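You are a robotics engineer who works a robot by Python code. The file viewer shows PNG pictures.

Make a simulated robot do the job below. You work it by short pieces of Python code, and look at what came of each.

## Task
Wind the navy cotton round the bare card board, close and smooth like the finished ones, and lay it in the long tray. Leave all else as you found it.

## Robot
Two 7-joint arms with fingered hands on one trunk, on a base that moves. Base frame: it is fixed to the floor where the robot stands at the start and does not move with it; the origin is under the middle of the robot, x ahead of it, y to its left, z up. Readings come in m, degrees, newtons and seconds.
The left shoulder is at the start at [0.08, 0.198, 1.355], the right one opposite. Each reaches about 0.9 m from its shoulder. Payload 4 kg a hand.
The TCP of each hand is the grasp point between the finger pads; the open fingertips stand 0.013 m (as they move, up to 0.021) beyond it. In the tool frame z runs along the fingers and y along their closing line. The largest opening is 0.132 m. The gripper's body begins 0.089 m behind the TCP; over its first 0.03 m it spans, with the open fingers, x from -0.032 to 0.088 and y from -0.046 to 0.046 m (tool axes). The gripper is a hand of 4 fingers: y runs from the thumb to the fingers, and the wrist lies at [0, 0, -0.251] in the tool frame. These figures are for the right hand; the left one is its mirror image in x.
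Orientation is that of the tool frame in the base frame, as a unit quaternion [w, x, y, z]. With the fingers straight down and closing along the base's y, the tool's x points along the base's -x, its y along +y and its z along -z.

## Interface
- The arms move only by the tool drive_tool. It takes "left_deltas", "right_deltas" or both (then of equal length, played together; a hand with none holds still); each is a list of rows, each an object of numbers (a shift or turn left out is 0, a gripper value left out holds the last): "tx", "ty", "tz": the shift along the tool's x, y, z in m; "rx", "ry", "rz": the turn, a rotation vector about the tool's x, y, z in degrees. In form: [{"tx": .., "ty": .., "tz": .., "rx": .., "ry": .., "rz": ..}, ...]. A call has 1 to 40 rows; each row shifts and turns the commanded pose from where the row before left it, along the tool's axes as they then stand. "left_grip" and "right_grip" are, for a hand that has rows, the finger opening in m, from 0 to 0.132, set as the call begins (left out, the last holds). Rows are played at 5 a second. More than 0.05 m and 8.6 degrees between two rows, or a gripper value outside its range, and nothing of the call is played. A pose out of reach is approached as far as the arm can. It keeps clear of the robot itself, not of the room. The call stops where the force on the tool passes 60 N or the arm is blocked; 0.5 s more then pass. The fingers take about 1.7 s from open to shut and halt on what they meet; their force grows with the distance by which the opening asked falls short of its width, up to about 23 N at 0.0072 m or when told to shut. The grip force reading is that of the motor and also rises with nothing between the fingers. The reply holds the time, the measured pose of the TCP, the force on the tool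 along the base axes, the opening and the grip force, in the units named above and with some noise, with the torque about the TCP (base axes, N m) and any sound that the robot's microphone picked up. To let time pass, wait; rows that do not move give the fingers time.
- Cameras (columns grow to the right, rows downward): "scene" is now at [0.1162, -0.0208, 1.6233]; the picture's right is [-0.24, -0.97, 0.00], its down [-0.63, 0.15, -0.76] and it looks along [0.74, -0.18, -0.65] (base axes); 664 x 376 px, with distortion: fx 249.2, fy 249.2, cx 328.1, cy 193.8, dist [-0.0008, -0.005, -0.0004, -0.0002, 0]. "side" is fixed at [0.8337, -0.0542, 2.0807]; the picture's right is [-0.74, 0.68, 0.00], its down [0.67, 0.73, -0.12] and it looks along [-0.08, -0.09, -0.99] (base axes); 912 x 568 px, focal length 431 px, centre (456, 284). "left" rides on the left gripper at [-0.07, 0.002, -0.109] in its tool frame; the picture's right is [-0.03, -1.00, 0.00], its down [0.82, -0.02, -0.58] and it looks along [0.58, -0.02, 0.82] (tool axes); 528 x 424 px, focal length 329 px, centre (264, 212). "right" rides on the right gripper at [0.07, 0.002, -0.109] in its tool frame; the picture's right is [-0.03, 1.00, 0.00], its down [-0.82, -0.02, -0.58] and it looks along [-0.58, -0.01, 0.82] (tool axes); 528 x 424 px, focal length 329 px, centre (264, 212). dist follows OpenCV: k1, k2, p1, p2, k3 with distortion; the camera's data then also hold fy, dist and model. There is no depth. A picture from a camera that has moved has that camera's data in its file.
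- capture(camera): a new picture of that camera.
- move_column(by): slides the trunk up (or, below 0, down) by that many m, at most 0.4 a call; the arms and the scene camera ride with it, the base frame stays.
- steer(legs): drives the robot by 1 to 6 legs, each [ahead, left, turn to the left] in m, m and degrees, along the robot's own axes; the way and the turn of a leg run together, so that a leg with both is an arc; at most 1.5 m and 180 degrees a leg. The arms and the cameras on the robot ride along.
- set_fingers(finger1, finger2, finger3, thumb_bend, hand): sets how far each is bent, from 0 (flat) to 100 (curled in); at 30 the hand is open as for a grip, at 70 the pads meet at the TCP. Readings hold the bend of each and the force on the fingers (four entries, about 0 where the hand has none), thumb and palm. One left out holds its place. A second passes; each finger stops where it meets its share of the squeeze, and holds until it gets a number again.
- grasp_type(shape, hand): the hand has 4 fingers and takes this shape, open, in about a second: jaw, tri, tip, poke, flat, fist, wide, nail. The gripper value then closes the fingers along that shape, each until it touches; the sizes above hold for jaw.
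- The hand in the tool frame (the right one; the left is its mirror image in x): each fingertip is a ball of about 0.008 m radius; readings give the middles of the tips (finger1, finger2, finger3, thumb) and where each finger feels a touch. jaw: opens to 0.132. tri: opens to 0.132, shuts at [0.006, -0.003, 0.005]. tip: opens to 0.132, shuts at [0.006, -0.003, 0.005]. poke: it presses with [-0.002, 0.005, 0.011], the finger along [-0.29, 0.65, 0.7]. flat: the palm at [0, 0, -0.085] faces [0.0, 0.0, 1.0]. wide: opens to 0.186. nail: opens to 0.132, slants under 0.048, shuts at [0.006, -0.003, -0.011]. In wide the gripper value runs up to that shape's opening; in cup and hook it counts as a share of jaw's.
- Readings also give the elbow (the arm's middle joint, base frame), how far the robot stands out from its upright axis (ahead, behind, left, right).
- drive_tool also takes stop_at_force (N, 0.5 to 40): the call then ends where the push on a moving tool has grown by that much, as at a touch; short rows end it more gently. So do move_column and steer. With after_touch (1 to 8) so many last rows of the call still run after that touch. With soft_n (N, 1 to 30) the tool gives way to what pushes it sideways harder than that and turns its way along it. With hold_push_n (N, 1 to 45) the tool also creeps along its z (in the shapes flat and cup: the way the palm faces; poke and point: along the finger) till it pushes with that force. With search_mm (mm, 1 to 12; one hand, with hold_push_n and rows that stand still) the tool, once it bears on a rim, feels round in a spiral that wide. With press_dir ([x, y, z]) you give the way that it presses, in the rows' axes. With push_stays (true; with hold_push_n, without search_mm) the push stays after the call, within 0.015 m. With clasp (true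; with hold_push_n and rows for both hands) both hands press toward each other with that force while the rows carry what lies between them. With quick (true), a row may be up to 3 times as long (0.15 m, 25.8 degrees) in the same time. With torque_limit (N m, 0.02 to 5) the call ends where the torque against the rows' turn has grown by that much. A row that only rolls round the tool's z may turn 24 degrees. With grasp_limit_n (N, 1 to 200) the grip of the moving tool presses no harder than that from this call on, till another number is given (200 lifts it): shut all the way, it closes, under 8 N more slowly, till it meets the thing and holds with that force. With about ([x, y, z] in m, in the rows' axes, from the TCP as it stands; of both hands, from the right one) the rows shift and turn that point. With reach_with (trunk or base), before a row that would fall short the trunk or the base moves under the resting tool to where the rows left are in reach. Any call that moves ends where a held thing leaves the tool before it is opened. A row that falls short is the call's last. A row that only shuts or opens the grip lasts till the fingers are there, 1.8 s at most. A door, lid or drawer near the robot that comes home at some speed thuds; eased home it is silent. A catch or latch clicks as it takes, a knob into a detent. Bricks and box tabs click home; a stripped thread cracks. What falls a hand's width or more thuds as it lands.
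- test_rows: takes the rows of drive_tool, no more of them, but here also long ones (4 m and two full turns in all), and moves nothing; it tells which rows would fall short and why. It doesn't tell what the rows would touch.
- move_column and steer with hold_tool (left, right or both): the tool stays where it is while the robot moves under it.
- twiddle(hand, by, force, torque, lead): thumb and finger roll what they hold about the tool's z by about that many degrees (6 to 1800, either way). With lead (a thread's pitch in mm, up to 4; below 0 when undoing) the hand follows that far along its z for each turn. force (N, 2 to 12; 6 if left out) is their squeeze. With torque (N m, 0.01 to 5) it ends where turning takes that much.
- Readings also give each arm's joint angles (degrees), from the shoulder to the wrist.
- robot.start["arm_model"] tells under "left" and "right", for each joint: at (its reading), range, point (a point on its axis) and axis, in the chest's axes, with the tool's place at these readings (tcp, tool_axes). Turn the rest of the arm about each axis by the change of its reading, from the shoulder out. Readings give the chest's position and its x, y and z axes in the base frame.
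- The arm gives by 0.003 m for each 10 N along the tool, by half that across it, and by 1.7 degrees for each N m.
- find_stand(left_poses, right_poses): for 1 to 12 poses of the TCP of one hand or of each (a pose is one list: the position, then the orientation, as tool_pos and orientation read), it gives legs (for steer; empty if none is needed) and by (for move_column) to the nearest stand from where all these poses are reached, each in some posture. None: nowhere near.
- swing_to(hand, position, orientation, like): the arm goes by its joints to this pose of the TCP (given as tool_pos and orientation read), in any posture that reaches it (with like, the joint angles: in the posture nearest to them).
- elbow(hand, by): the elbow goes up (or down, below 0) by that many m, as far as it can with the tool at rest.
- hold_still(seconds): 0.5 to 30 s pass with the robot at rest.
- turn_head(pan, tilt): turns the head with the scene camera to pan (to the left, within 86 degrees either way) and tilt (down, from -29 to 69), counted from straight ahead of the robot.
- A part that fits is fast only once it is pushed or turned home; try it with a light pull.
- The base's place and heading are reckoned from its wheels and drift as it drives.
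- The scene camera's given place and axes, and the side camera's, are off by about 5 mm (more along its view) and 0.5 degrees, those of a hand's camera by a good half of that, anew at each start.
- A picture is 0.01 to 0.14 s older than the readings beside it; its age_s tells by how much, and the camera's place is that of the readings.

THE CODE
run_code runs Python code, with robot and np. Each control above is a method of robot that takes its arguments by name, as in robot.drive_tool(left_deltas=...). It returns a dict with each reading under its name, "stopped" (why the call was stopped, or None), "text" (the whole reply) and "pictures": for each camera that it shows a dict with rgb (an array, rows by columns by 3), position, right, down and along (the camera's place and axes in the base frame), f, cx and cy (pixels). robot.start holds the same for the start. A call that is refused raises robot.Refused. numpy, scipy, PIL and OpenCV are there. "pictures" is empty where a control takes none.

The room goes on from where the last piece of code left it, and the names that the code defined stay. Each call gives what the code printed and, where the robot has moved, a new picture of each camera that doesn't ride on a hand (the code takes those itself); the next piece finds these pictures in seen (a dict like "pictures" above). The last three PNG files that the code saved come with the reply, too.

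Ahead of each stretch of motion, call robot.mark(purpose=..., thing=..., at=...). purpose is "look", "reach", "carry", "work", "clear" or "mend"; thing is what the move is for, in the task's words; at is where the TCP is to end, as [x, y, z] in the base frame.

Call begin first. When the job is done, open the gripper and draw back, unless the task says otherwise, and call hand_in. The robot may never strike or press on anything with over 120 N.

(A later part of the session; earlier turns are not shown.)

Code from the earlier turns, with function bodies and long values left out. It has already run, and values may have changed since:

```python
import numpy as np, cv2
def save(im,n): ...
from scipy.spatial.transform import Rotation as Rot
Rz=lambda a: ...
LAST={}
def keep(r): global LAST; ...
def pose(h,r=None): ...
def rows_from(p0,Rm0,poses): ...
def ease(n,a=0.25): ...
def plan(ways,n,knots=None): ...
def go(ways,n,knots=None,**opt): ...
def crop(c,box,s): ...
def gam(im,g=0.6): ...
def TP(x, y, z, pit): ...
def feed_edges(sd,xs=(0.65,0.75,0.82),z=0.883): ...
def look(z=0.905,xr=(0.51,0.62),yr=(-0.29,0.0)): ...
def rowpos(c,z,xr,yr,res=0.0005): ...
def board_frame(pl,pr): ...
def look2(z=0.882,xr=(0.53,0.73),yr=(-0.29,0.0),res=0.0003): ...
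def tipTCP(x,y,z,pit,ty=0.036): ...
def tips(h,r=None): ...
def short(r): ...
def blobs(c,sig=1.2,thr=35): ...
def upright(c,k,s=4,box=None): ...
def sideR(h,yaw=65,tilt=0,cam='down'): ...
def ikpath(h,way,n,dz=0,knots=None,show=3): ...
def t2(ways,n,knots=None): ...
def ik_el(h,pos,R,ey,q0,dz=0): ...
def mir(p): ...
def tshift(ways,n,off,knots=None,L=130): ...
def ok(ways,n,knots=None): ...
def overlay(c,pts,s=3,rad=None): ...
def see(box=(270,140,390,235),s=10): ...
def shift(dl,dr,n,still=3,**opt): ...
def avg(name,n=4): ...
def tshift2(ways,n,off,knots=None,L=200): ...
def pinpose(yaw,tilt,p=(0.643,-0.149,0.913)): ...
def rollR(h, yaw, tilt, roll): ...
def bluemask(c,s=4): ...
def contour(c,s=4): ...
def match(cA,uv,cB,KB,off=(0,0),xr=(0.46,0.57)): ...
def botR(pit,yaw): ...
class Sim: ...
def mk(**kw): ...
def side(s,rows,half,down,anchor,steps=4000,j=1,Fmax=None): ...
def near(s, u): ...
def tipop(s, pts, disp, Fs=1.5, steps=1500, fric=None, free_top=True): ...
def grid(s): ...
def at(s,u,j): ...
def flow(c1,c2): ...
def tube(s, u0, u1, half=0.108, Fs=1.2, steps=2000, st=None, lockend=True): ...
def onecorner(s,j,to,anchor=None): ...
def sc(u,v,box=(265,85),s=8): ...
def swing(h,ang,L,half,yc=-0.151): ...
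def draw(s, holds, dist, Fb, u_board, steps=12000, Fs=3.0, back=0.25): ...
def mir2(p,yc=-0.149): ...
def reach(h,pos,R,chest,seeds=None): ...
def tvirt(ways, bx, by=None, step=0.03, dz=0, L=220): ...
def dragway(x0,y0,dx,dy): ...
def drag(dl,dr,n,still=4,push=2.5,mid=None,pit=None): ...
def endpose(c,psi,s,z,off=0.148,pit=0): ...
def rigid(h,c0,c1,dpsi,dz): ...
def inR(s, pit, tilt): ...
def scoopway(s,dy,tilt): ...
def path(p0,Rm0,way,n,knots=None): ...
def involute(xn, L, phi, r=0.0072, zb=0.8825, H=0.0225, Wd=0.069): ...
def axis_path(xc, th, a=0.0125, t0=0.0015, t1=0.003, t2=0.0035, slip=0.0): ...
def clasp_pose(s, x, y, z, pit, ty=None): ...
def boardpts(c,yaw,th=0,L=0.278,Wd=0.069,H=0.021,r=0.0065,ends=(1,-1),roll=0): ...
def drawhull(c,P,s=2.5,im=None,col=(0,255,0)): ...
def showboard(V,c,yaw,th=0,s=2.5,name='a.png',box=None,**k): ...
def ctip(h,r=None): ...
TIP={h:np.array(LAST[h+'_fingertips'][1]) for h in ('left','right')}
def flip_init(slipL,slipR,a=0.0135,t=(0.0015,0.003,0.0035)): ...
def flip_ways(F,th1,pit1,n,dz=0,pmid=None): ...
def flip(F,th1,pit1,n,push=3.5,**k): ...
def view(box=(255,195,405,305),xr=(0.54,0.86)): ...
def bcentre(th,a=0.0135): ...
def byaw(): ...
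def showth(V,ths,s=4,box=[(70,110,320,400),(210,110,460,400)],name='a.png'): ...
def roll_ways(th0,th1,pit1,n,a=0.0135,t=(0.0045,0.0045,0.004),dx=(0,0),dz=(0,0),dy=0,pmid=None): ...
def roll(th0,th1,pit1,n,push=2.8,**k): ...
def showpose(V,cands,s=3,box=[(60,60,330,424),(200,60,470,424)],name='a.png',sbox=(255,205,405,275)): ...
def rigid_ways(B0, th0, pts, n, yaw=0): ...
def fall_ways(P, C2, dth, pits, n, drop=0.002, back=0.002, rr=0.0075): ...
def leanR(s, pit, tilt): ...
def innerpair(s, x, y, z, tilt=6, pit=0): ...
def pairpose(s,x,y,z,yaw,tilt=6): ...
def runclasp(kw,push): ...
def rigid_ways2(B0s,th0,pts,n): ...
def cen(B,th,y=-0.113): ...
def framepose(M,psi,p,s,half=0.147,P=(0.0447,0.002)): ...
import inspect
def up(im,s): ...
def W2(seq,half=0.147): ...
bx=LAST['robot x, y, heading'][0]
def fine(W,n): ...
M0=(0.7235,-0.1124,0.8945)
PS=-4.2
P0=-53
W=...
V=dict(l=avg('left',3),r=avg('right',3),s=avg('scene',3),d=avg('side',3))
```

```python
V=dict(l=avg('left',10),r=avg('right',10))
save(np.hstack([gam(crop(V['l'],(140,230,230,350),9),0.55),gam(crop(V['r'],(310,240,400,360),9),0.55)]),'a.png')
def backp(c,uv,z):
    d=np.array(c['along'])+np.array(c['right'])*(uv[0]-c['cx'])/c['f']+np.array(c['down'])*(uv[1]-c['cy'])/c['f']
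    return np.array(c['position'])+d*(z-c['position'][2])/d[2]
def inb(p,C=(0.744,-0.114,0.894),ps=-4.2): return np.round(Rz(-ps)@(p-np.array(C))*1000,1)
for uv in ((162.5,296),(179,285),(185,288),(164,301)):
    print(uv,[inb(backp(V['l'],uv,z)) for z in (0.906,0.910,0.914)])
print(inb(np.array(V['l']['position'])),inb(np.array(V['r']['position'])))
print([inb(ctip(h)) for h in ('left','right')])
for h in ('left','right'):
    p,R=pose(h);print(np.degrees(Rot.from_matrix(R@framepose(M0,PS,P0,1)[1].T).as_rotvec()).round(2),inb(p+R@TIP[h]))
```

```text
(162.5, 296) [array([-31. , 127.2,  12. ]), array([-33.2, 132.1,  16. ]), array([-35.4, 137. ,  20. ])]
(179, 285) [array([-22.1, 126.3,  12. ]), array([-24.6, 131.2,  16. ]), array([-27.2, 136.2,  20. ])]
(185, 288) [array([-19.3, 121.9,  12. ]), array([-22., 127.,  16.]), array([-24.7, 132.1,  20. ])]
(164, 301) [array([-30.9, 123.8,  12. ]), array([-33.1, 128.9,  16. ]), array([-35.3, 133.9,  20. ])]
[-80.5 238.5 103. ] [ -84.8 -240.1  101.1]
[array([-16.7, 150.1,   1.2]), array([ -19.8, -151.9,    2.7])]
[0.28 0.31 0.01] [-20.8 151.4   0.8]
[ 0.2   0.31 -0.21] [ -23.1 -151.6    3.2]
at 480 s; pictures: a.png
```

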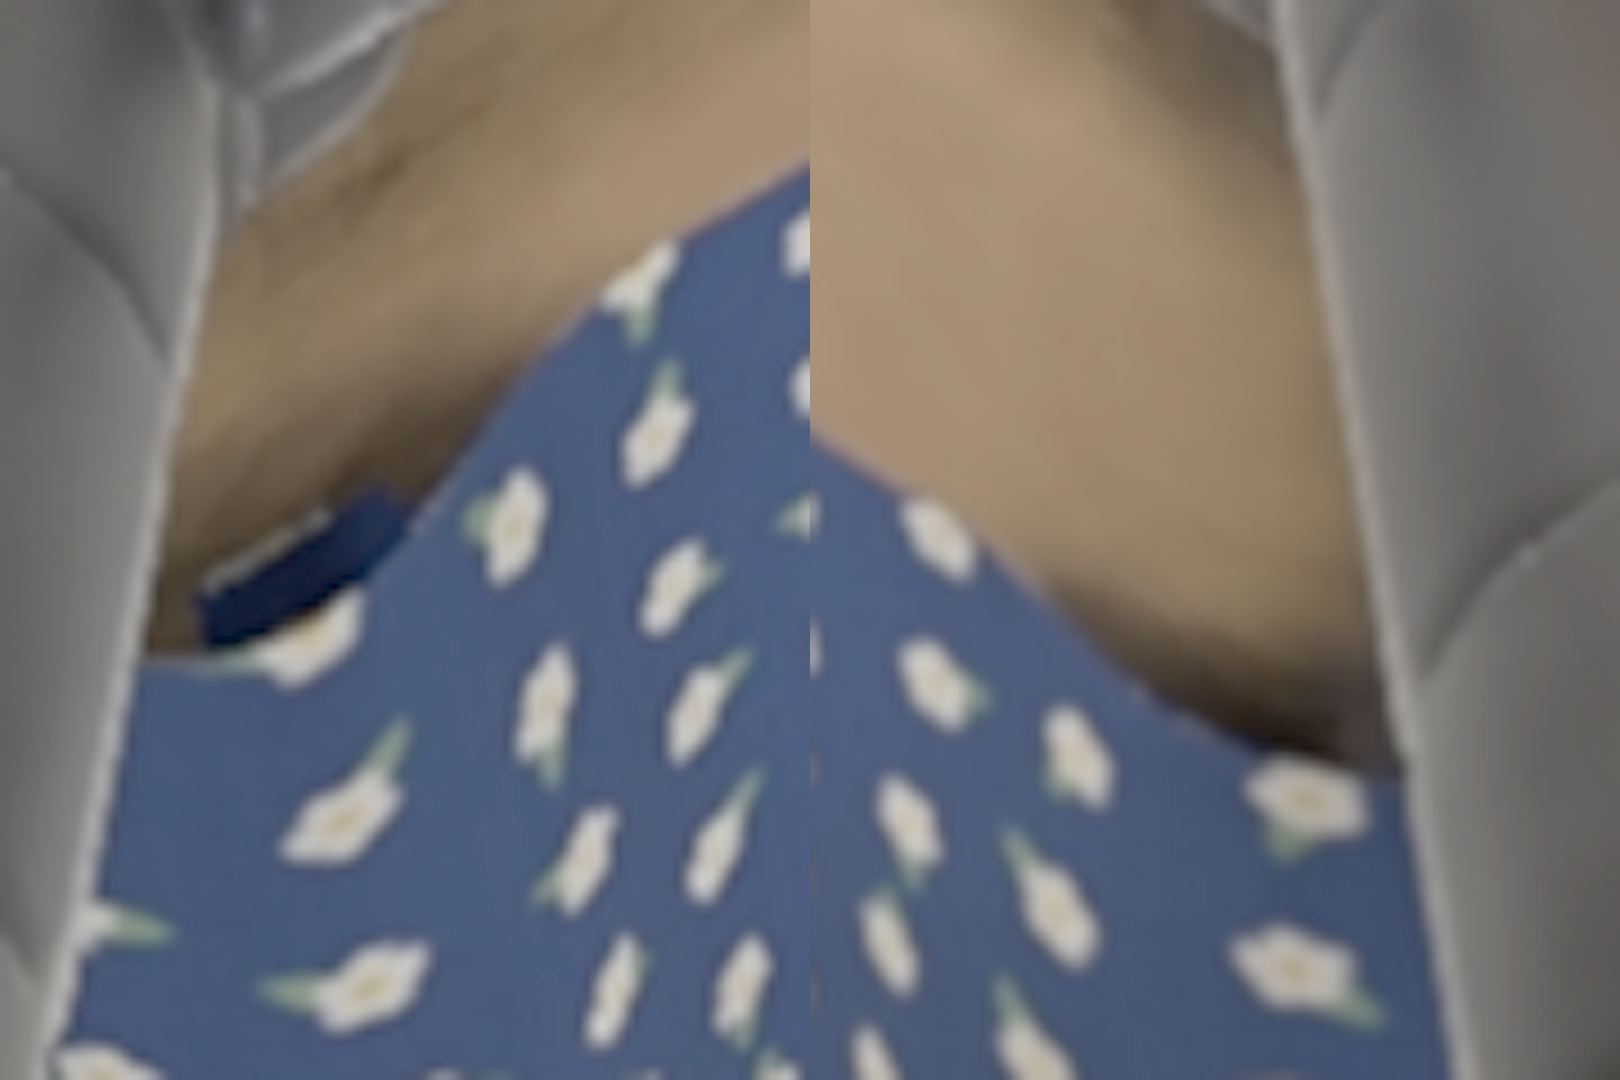

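```python
r=robot.capture(camera='scene');print([k for k in r.keys()][:40])
if 'left_tool_pos' in r:
    keep(r)
    for h,s in (('left',1),('right',-1)):
        p,R=pose(h);print(h,p,np.round(framepose(M0,PS,P0,s,0.1525)[0],4),inb(p+R@TIP[h]),r[h+'_joint angles'],r[h+'_wrist_force'])
    print(r['chest position'],r['robot x, y, heading'])
```

```text
['stopped', 'text', 'taken', 'pictures']
at 480 s; pictures: none, as the robot has not moved
```

```python
r=keep(robot.hold_still(seconds=0.5))
for h,s in (('left',1),('right',-1)):
    p,R=pose(h);print(h,p,np.round(framepose(M0,PS,P0,s,0.1525)[0],4),inb(p+R@TIP[h]),inb(ctip(h)),r[h+'_joint angles'],r[h+'_wrist_force'])
print(r['chest position'],r['robot x, y, heading'])
```

```text
left [0.7613 0.0538 0.9318] [0.7613 0.0553 0.9315] [-20.7 151.5   0.8] [-16.5 150.2   1.2] [-2.4, -35.5, 22.4, 118.3, 165.0, 61.4, -19.3] [-1.0, 0.6, 0.0]
right [ 0.7342 -0.2844  0.9334] [ 0.7361 -0.2847  0.9313] [ -22.6 -151.6    2.9] [ -19.3 -151.8    2.4] [-15.8, -41.6, 25.8, 118.8, 143.3, 62.9, 8.2] [0.1, 0.4, -0.4]
[0.2792, -0.1222, 1.3477] [0.2784, -0.1203, -0.2]
at 480 s; pictures: scene, side
```

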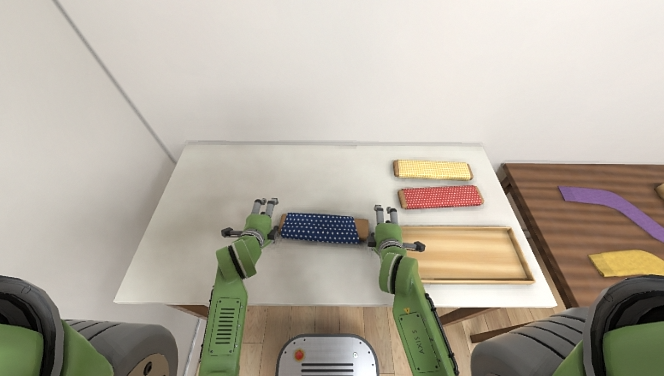

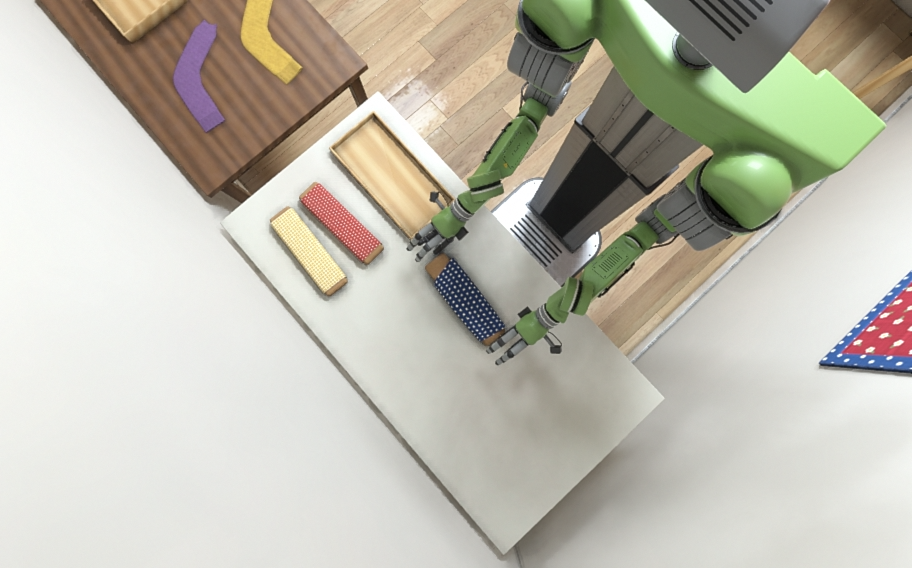

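```python
e=Rz(PS)@np.array([0,1,0.]);f=Rz(PS)@np.array([1,0,0.])
kw={}
for h,d in (('left',-0.0025*e+[0,0,-0.0006]),('right',0.0036*e+0.0015*f+[0,0,-0.0022])):
    p0,R0=pose(h);kw[h+'_deltas']=rows_from(p0,R0,path(p0,R0,[(p0+d,R0)],2))+[{}]*7
r=runclasp(kw,2.3)
for h in ('left','right'):
    p,R=pose(h);print(h,inb(p+R@TIP[h]),inb(ctip(h)),LAST[h+'_joint angles'],LAST[h+'_bend'])
```

```text
t 480.7 stop None []
   left [0.7613, 0.0538, 0.9318] F [0.3, 0.0, -0.1] w 0.0241 ff [0.0, 0.0, 0.1, 0.1, 0.1, 0.0]
   right [0.7354, -0.2825, 0.9305] F [-0.1, 0.0, 0.1] w 0.0245 ff [0.0, 0.1, 0.1, 0.1, 0.1, 0.1]
[0.7385 0.037  0.8952] [ 0.7148 -0.2621  0.8935] None None
left [-20.7 151.5   0.8] [-16.5 150.2   1.2] [-2.4, -35.4, 22.1, 118.4, 165.0, 61.4, -19.3] [78.0, 49.0, 49.0, 49.0]
right [ -21.6 -149.6   -0. ] [ -18.2 -149.9   -0.5] [-16.3, -41.2, 25.8, 118.4, 142.7, 63.0, 8.8] [78.0, 49.0, 49.0, 49.0]
at 481 s; pictures: scene, side
```

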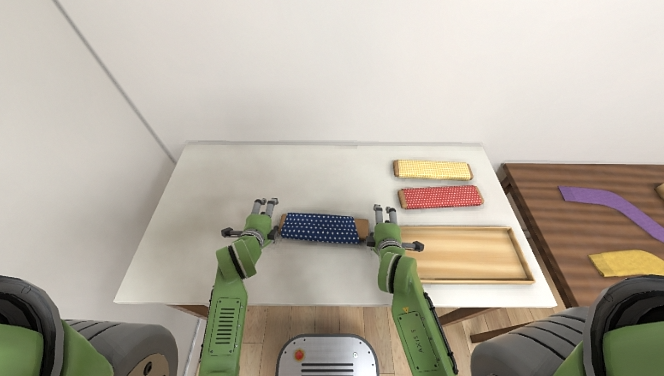

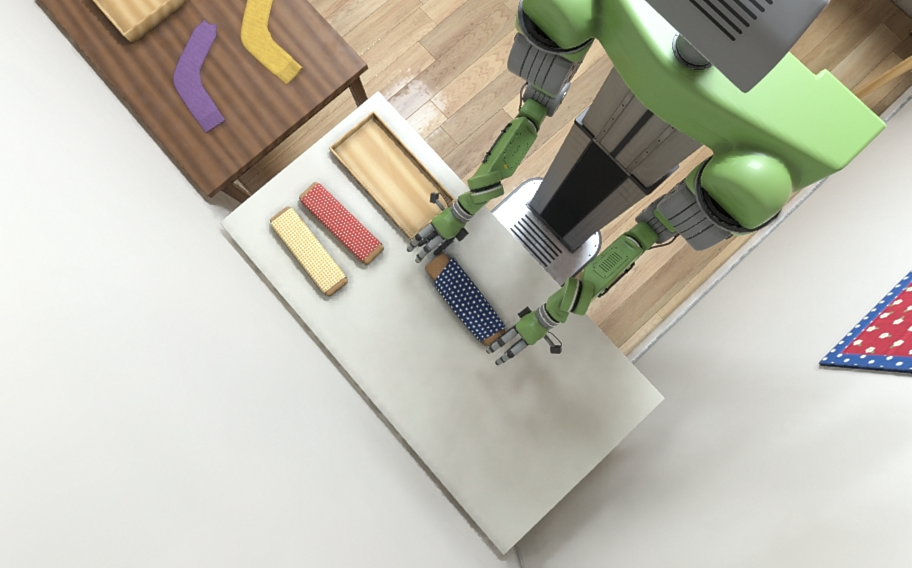

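```python
print(LAST['text'])
```

```text
time_s: 480.7
left_tool_pos: [0.7613, 0.0538, 0.9318]
left_orientation: [0.305, -0.606, 0.66, -0.322]
left_wrist_force: [0.3, 0.0, -0.1]
left_wrist_torque: [0.01, -0.02, 0.0]
left_grip_width: 0.0241
left_grip_force: 0.1
left_shape: fingers
left_bend: [78.0, 49.0, 49.0, 49.0]
left_finger forces: [0.0, 0.0, 0.1, 0.1, 0.1, 0.0]
left_fingertips: [[-0.0186, -0.0061, -0.005], [0.019, 0.0419, 0.0051], [0.0184, -0.0429, 0.0053], [-0.0189, -0.043, 0.0052]]
left_joint angles: [-2.4, -35.4, 22.1, 118.4, 165.0, 61.4, -19.3]
left_elbow: [0.257, 0.0787, 1.0414]
left hand out of reach, approached as far as the arm can: row 1 (row 1: joint 5 at its end (1 is at the shoulder); short by 0.001 m and 0.0 degrees)
right_tool_pos: [0.7354, -0.2825, 0.9305]
right_orientation: [0.304, -0.605, 0.661, -0.323]
right_wrist_force: [-0.1, 0.0, 0.1]
right_wrist_torque: [0.01, 0.0, -0.02]
right_grip_width: 0.0245
right_grip_force: 0.0
right_shape: fingers
right_bend: [78.0, 49.0, 49.0, 49.0]
right_finger forces: [0.0, 0.1, 0.1, 0.1, 0.1, 0.1]
right_fingertips: [[0.0179, -0.0049, -0.0051], [-0.0182, 0.043, 0.0049], [-0.0182, -0.0429, 0.0057], [0.018, -0.0427, 0.0044]]
right_joint angles: [-16.3, -41.2, 25.8, 118.4, 142.7, 63.0, 8.8]
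right_elbow: [0.2428, -0.3538, 1.0483]
left joints allow a turn about the tool's z of: [150.0, -190.0]
right joints allow a turn about the tool's z of: [160.0, -190.0]
trunk travel left (down, up): [-0.758, 0.082]
robot x, y, heading: [0.2784, -0.1203, -0.2]
stands out: [0.526, 0.275, 0.277, 0.296]
chest position: [0.2793, -0.1222, 1.3477]
chest axes: [[1.0, -0.0009, -0.0004], [0.0009, 1.0, 0.0], [0.0004, 0.0, 1.0]]
head pan, tilt: [0.0, 54.9]
at 481 s; pictures: none, as the robot has not moved
```

```python
C0=np.array([0.744,-0.114,0.894]);P0=-45
W={h:[framepose(C0-0.0212*f,PS,P0,s,0.1485)] for h,s in (('left',1),('right',-1))}
if ok(W,3):
    r=go(W,3);print(r['left_joint angles'],[l for l in r['text'].split('\n') if 'reach' in l])
    for h in ('left','right'):
        p,R=pose(h);print(h,inb(p+R@TIP[h]),inb(ctip(h)))
    r=runclasp(dict(left_deltas=[{}]*7,right_deltas=[{}]*7),2.3)
    print([l for l in LAST['text'].split('\n') if 'reach' in l or 'clasp' in l or 'push' in l])
    for h in ('left','right'):
        p,R=pose(h);print(h,inb(p+R@TIP[h]),inb(ctip(h)),LAST[h+'_joint angles'],LAST[h+'_bend'])
```

```text
[-2.8, -32.2, 26.5, 115.5, 159.7, 76.5, -23.4] []
left [-20.4 148.1   0.1] [-16.3 146.7  -0.1]
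right [ -20.8 -148.5    1.1] [ -17.5 -148.7    0.3]
t 483.4 stop None []
   left [0.7655, 0.0501, 0.9277] F [0.0, 0.5, -0.5] w 0.0241 ff [0.0, 1.8, 0.0, 0.1, 0.0, 0.0]
   right [0.7406, -0.281, 0.9276] F [0.5, -2.1, -0.8] w 0.0245 ff [0.1, 1.7, 0.1, 0.1, 0.0, 0.0]
[0.7381 0.0335 0.8943] [ 0.7153 -0.2606  0.8937] [None, [0.0259, 0.0519, -0.0122], None, None] [None, [-0.0259, 0.0531, -0.0116], None, None]
[]
left [-20.8 148.    0.5] [-16.7 146.6   0.3] [-3.1, -32.2, 26.5, 115.5, 159.5, 76.4, -23.2] [78.0, 49.0, 49.0, 49.0]
right [ -21.1 -148.1    0.5] [ -17.9 -148.3   -0.3] [-14.0, -38.6, 30.6, 115.7, 144.8, 76.0, -2.0] [78.0, 49.0, 49.0, 49.0]
at 483 s; pictures: scene, side
```

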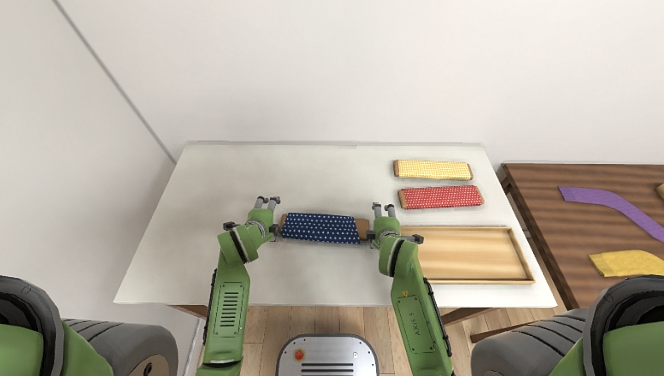

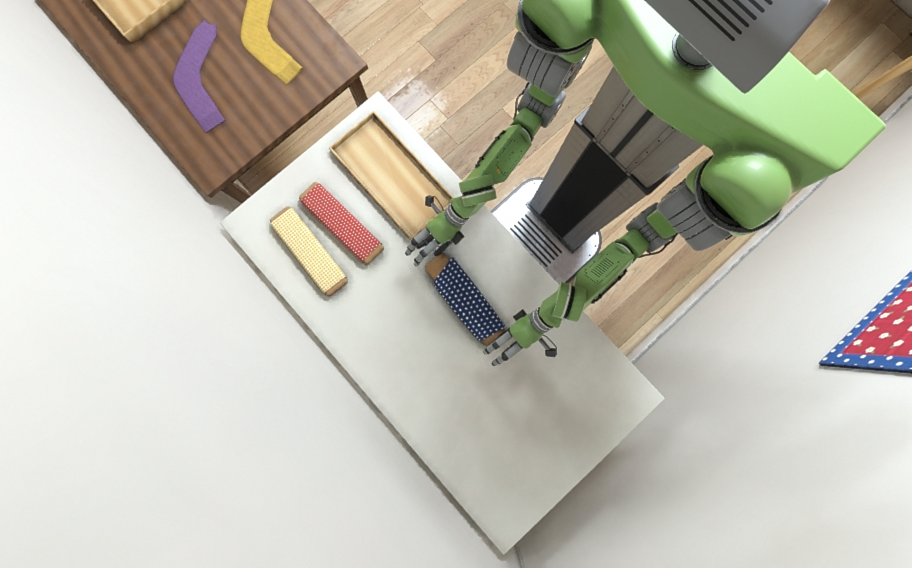

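```python
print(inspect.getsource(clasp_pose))
for h in ('left','right'):
    p,R=pose(h);t=np.array(LAST[h+'_touch'][1]);print(h,inb(p+R@t),np.degrees(Rot.from_matrix(R@framepose(M0,PS,P0,1)[1].T).as_rotvec()).round(2))
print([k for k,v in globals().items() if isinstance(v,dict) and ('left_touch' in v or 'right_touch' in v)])
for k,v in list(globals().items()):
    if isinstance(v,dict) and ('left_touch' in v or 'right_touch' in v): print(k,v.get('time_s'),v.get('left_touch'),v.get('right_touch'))
V=dict(l=avg('left',4),r=avg('right',4),s=avg('scene',6),d=avg('side',6))
showpose(V,[((0.7435,-0.114,0.894),-4.2,0)],sbox=(255,195,405,275))
```

```text
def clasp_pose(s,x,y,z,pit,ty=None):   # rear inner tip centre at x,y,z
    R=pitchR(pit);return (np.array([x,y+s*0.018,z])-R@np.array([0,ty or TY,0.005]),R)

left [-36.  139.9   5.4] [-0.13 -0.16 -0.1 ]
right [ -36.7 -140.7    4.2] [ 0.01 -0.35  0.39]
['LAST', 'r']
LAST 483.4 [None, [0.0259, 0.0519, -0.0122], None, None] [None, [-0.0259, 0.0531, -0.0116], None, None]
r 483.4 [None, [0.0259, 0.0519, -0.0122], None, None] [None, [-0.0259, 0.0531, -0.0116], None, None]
at 483 s; pictures: a.png, c.png, b.png
```

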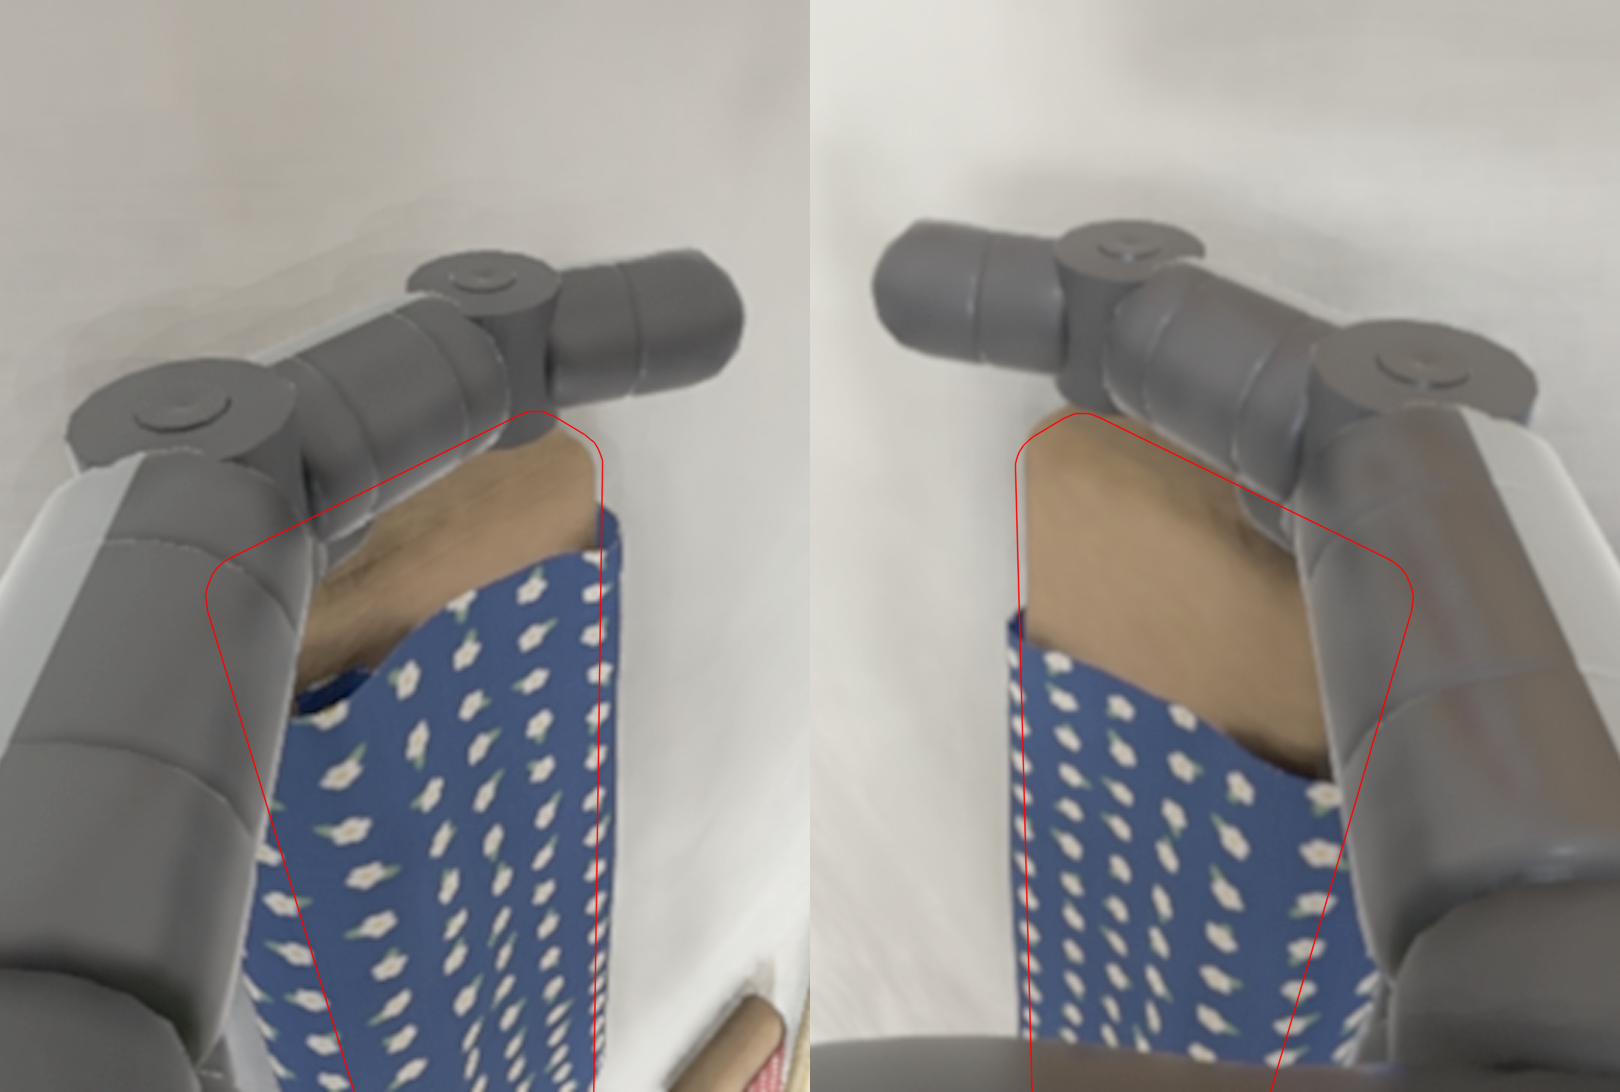

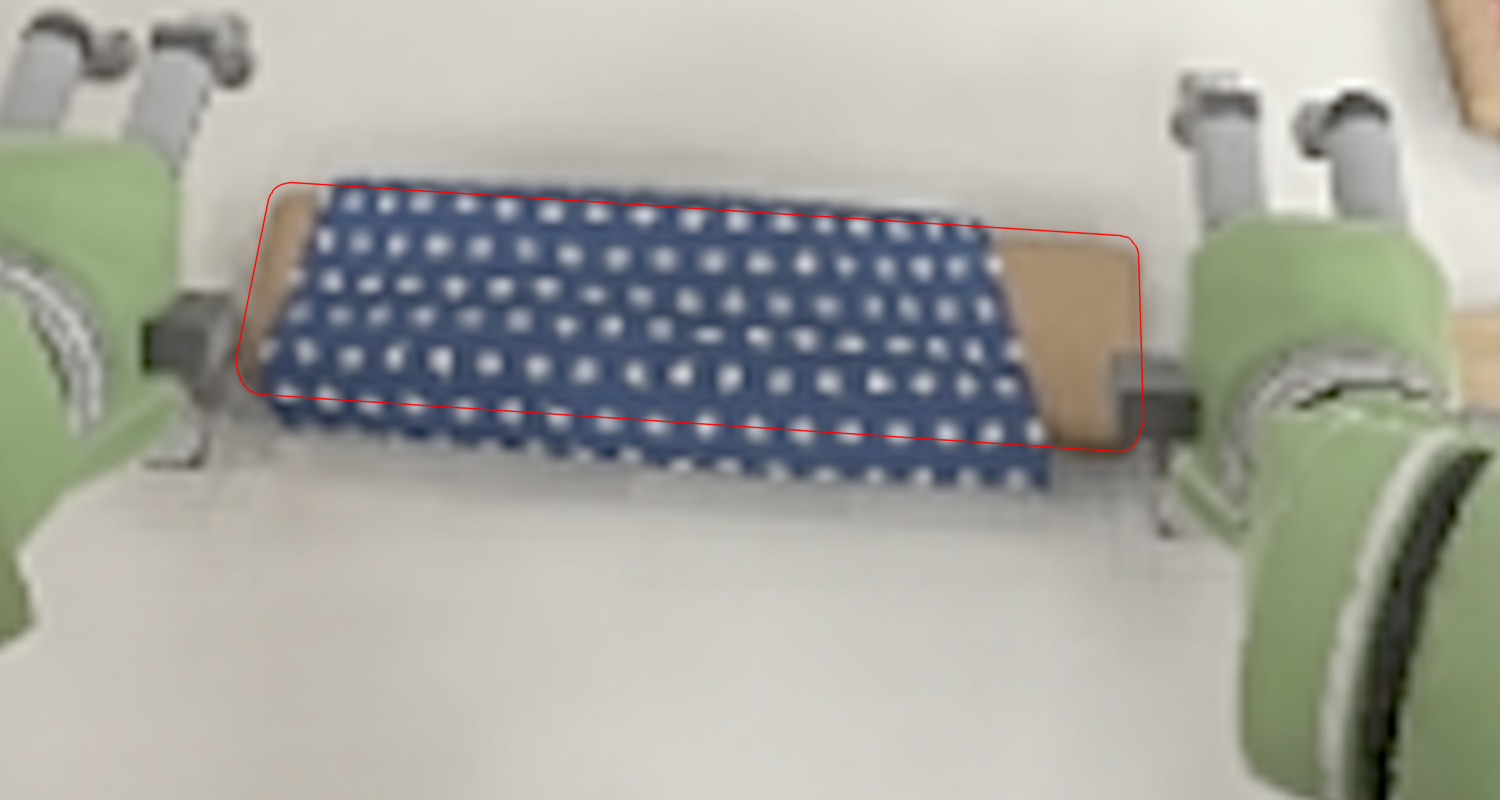

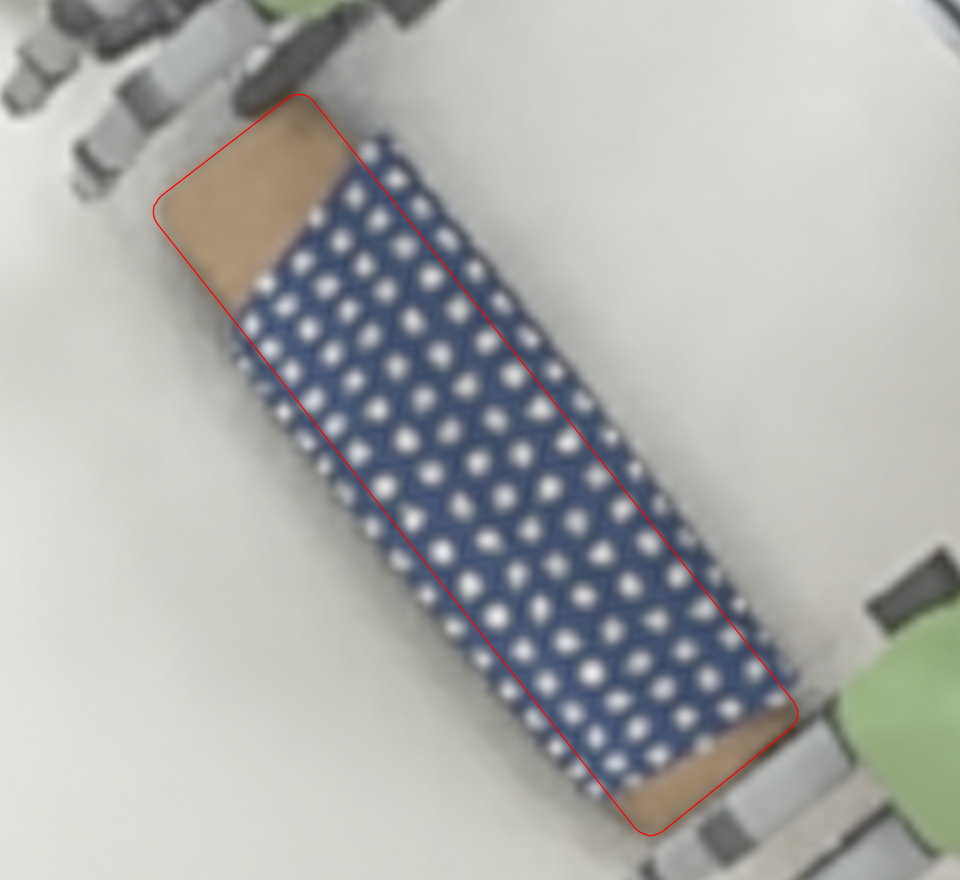

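```python
kw={}
for h,s in (('left',1),('right',-1)):
    p0,R0=pose(h);t0=p0+R0@TIP[h];ps=[]
    for u in (0.5,1):
        R=Rz(-s*2.5*u)@R0;ps.append((t0-0.0015*u*f-R@TIP[h],R))
    kw[h+'_deltas']=rows_from(p0,R0,ps)+[{}]*5
r=runclasp(kw,2.3)
def state():
    print([l for l in LAST['text'].split('\n') if 'reach' in l or 'clasp' in l or 'push' in l])
    for h in ('left','right'):
        p,R=pose(h);t=(LAST.get(h+'_touch') or [None]*4)[1]
        print(h,inb(p+R@TIP[h]),'touch',None if t is None else inb(p+R@np.array(t)),LAST[h+'_joint angles'])
state()
```

```text
t 485.1 stop None []
   left [0.766, 0.0468, 0.9278] F [-0.3, 1.7, 1.4] w 0.0241 ff [0.0, 2.0, 0.1, 0.0, 0.0, 0.0]
   right [0.7399, -0.2786, 0.9281] F [-0.9, -1.6, -0.6] w 0.0245 ff [0.1, 1.8, 0.0, 0.0, 0.0, 0.0]
[0.7378 0.0316 0.8943] [ 0.7139 -0.2593  0.8941] [None, [0.0248, 0.0437, 0.0045], None, None] [None, [-0.0254, 0.0426, 0.0046], None, None]
[]
left [-20.9 146.3   0.6] touch [-18.8 139.1  -0.6] [-1.9, -32.2, 26.6, 115.5, 161.9, 76.7, -27.2]
right [ -22.7 -147.1    0.9] touch [ -19.6 -140.     0.6] [-12.9, -38.8, 30.7, 115.9, 147.2, 75.3, -5.2]
at 485 s; pictures: scene, side
```

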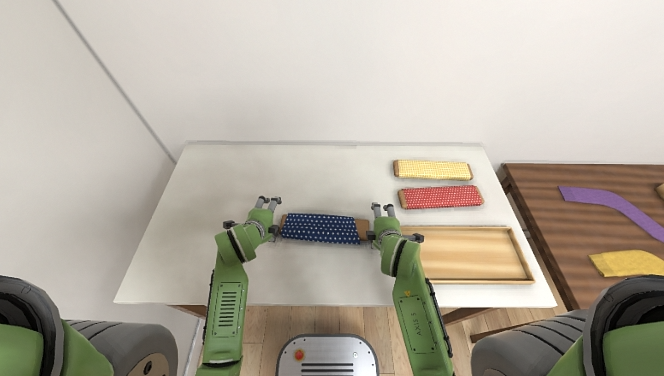

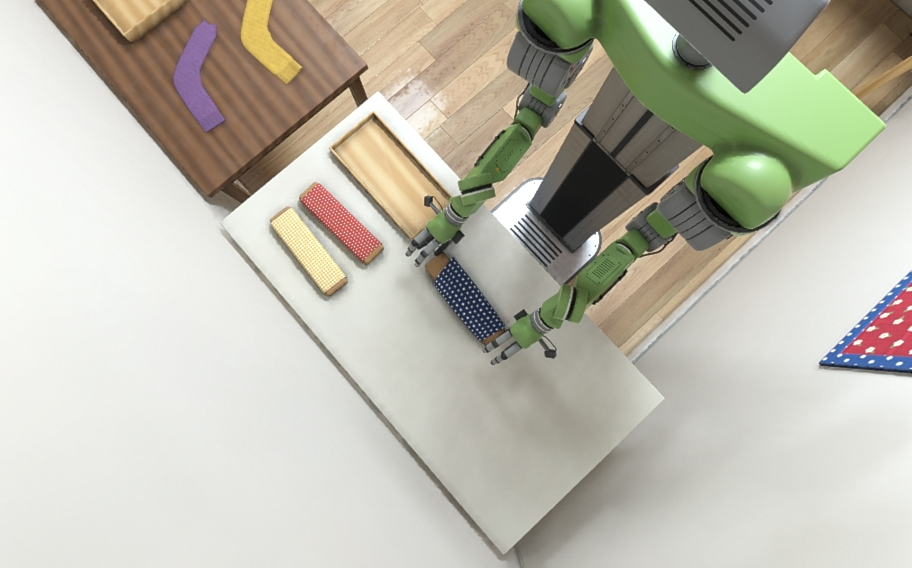

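```python
CT={'left':np.array([0.0255,0.0432,0.0045]),'right':np.array([-0.0255,0.0430,0.0045])}
def axis():
    A={h:pose(h)[0]+pose(h)[1]@CT[h] for h in CT};M=(A['left']+A['right'])/2;e=A['left']-A['right'];return M,e/np.linalg.norm(e),A
def rig(seq):
    # seq: [(M, dpitch, dyaw)] from the present pose
    M,e,_=axis();kw={}
    for h in CT:
        p0,R0=pose(h);ps=[]
        for Mi,dp,dy in seq:
            Q=Rz(dy)@Rot.from_rotvec(e*np.radians(dp)).as_matrix();ps.append((np.array(Mi)+Q@(p0-M),Q@R0))
        kw[h+'_deltas']=rows_from(p0,R0,ps)
    return kw
M,e1,A=axis();print(M,e1)
def arc(th,L=0.0522,H=0.0105):
    T=np.radians(th);return f*(-L*np.cos(T)+H*np.sin(T)+L)+np.array([0,0,L*np.sin(T)+H*np.cos(T)-H])
seq=[(M+arc(39*u),0,0) for u in ease(9)]
robot.mark(purpose='mend',thing='folded inner end of the navy cotton',at=[0.76,-0.27,0.96])
r=runclasp(rig(seq),2.1);state()
def bcen(th,d=0.0177):
    M,e,_=axis();ps=np.degrees(np.arctan2(-e[0],e[1]));T=np.radians(th)
    return (M+Rz(ps)@np.array([d*np.cos(T),0,-d*np.sin(T)]),ps,th)
V=dict(l=avg('left',2),r=avg('right',2),s=avg('scene',2),d=avg('side',2))
showpose(V,[bcen(39),bcen(29)],sbox=(255,195,405,275))
```

```text
[ 0.7248 -0.1133  0.8941] [ 0.0785  0.9969 -0.0023]
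t 487.2 stop None []
   left [0.7836, 0.047, 0.958] F [0.2, 1.4, -0.7] w 0.0241 ff [0.0, 1.8, 0.0, 0.1, 0.0, 0.0]
   right [0.7599, -0.2789, 0.9579] F [-1.2, -2.6, -1.1] w 0.0245 ff [0.1, 1.7, 0.1, 0.1, 0.0, 0.1]
[0.7555 0.0318 0.9245] [ 0.7335 -0.2599  0.9236] [None, [0.0249, 0.0434, 0.0054], None, None] [None, [-0.0248, 0.0437, 0.0052], None, None]
[]
left [ -3.3 147.7  30.7] touch [ -0.3 140.4  29.2] [-2.0, -29.4, 30.5, 114.9, 158.9, 84.3, -29.5]
right [  -2.9 -145.9   30.9] touch [  -0.2 -139.4   29.4] [-11.2, -36.4, 34.9, 115.4, 146.8, 82.4, -10.7]
at 487 s; pictures: scene, side, a.png, c.png, b.png
```

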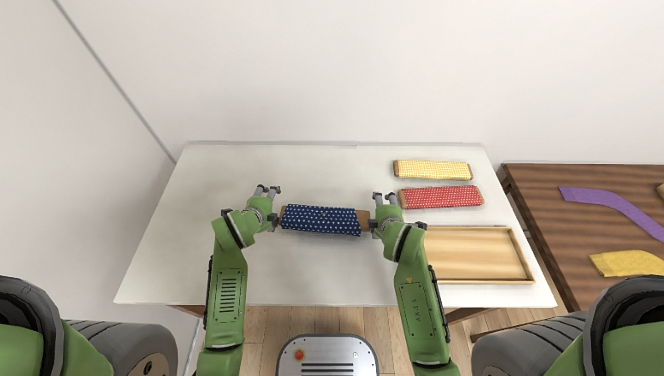

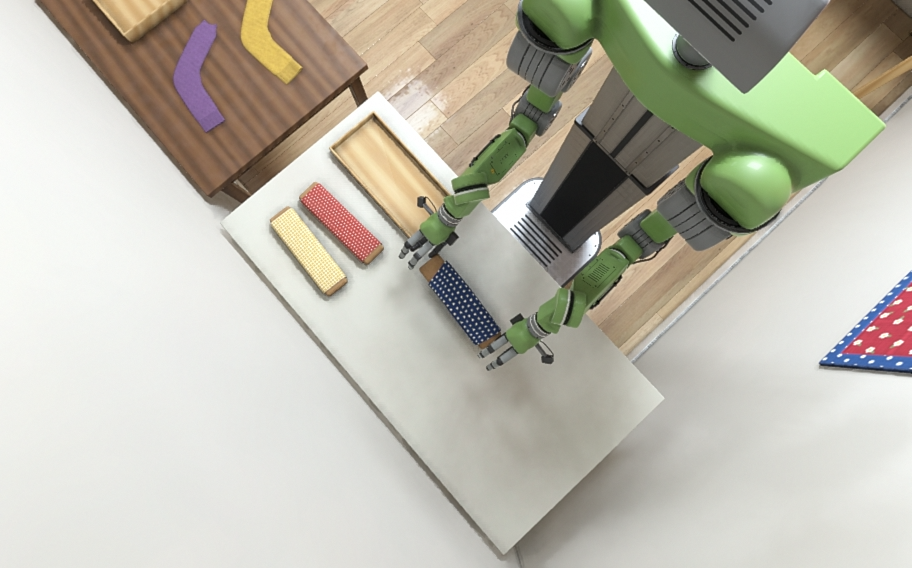

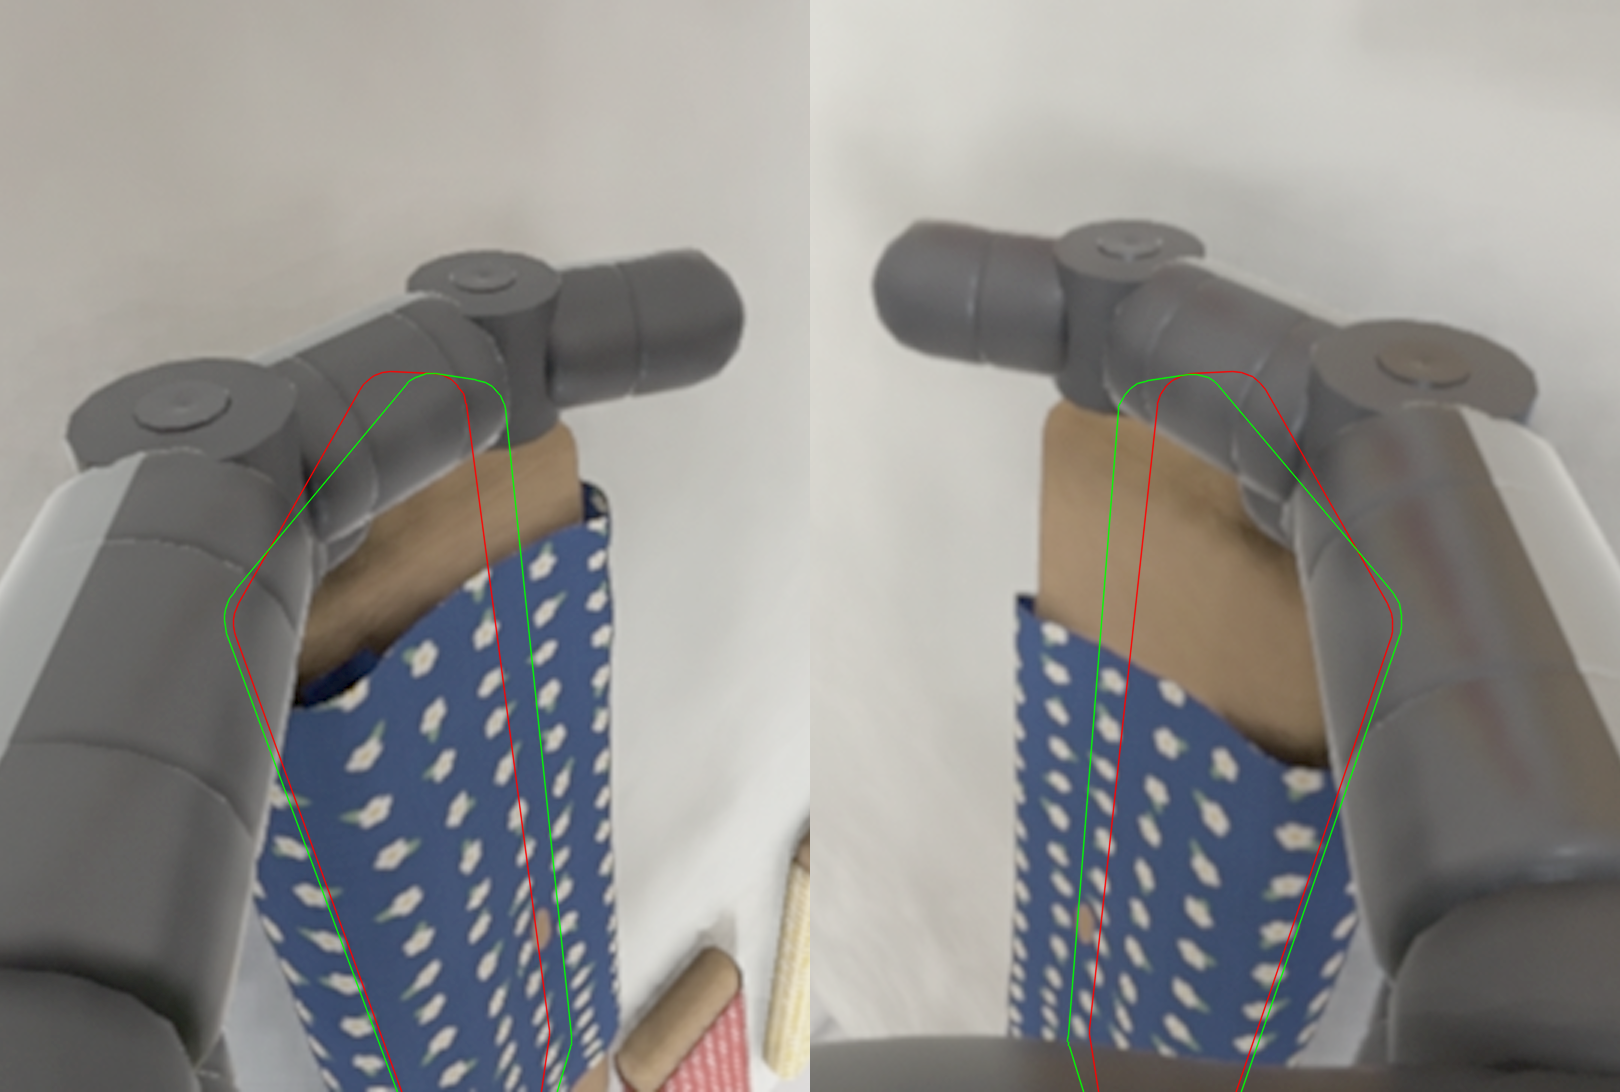

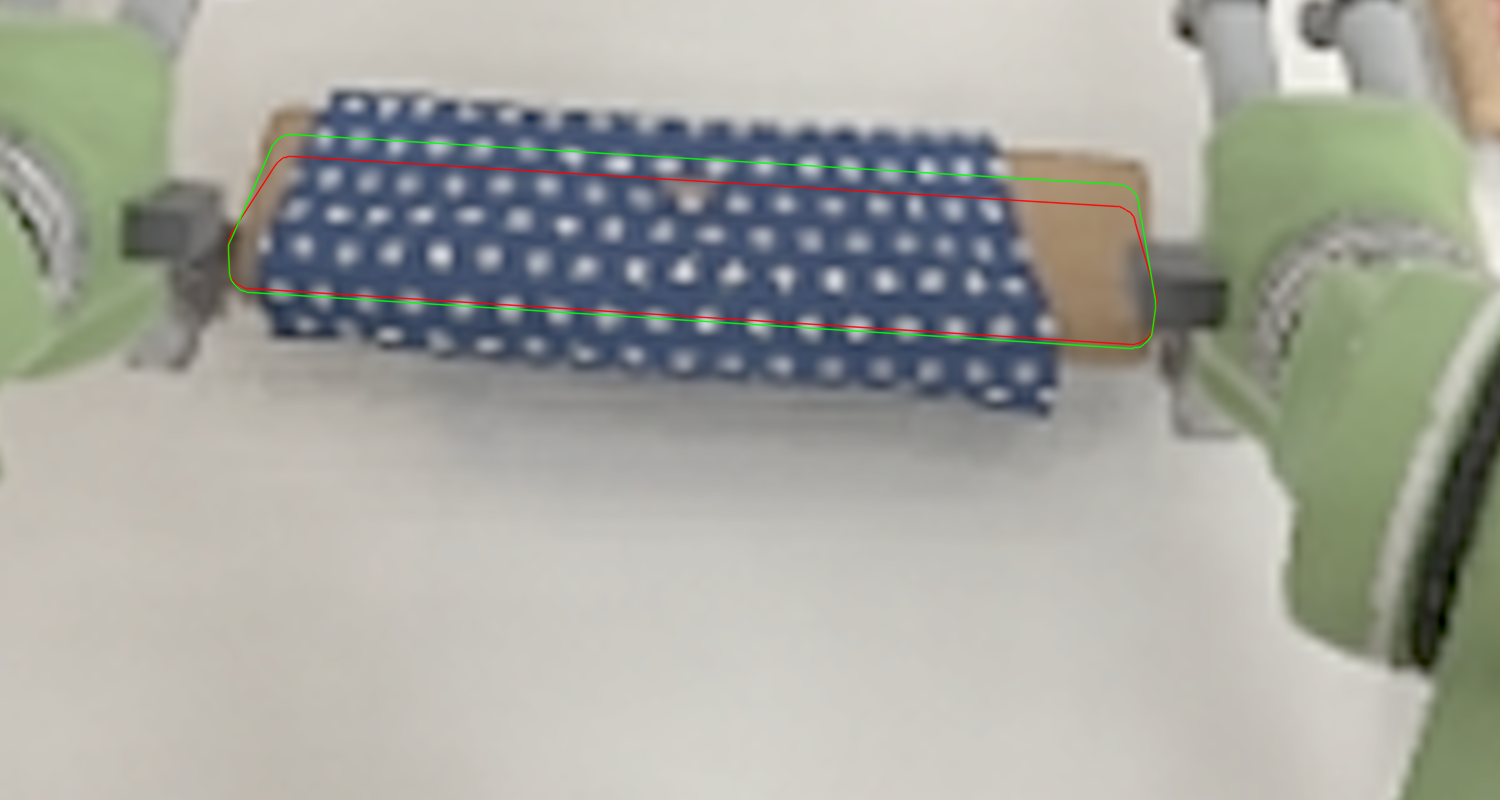

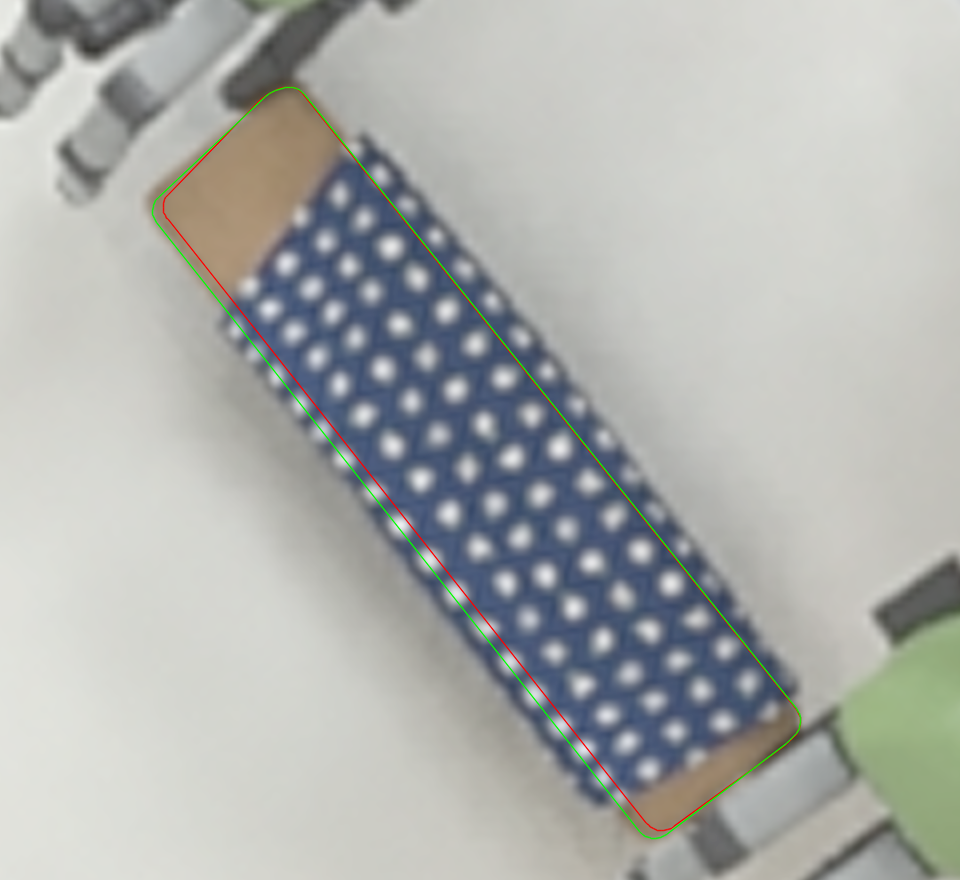

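```python
r=runclasp(dict(left_deltas=[{}]*6,right_deltas=[{}]*6),1.5);state()
V=dict(l=avg('left',2),r=avg('right',2),s=avg('scene',2),d=avg('side',2))
showpose(V,[bcen(39),bcen(24),bcen(8)],sbox=(255,195,405,275))
```

```text
t 488.6 stop None []
   left [0.7835, 0.0469, 0.9578] F [0.3, 1.6, -0.7] w 0.0241 ff [0.1, 1.7, 0.0, 0.0, 0.0, 0.0]
   right [0.7597, -0.2791, 0.9583] F [-0.6, -1.8, 0.1] w 0.0245 ff [0.0, 1.6, 0.1, 0.1, 0.0, 0.0]
[0.7554 0.0316 0.9244] [ 0.7333 -0.26    0.9241] [None, [0.0248, 0.0443, 0.0052], None, None] [None, [-0.0254, 0.0441, 0.0049], None, None]
[]
left [ -3.4 147.5  30.6] touch [ -1.2 140.3  28.5] [-2.0, -29.4, 30.5, 114.9, 158.9, 84.3, -29.4]
right [  -3.1 -146.    31.4] touch [  -0.9 -138.9   29.8] [-11.2, -36.4, 34.9, 115.5, 146.8, 82.5, -10.7]
at 489 s; pictures: scene, side, a.png, c.png, b.png
```

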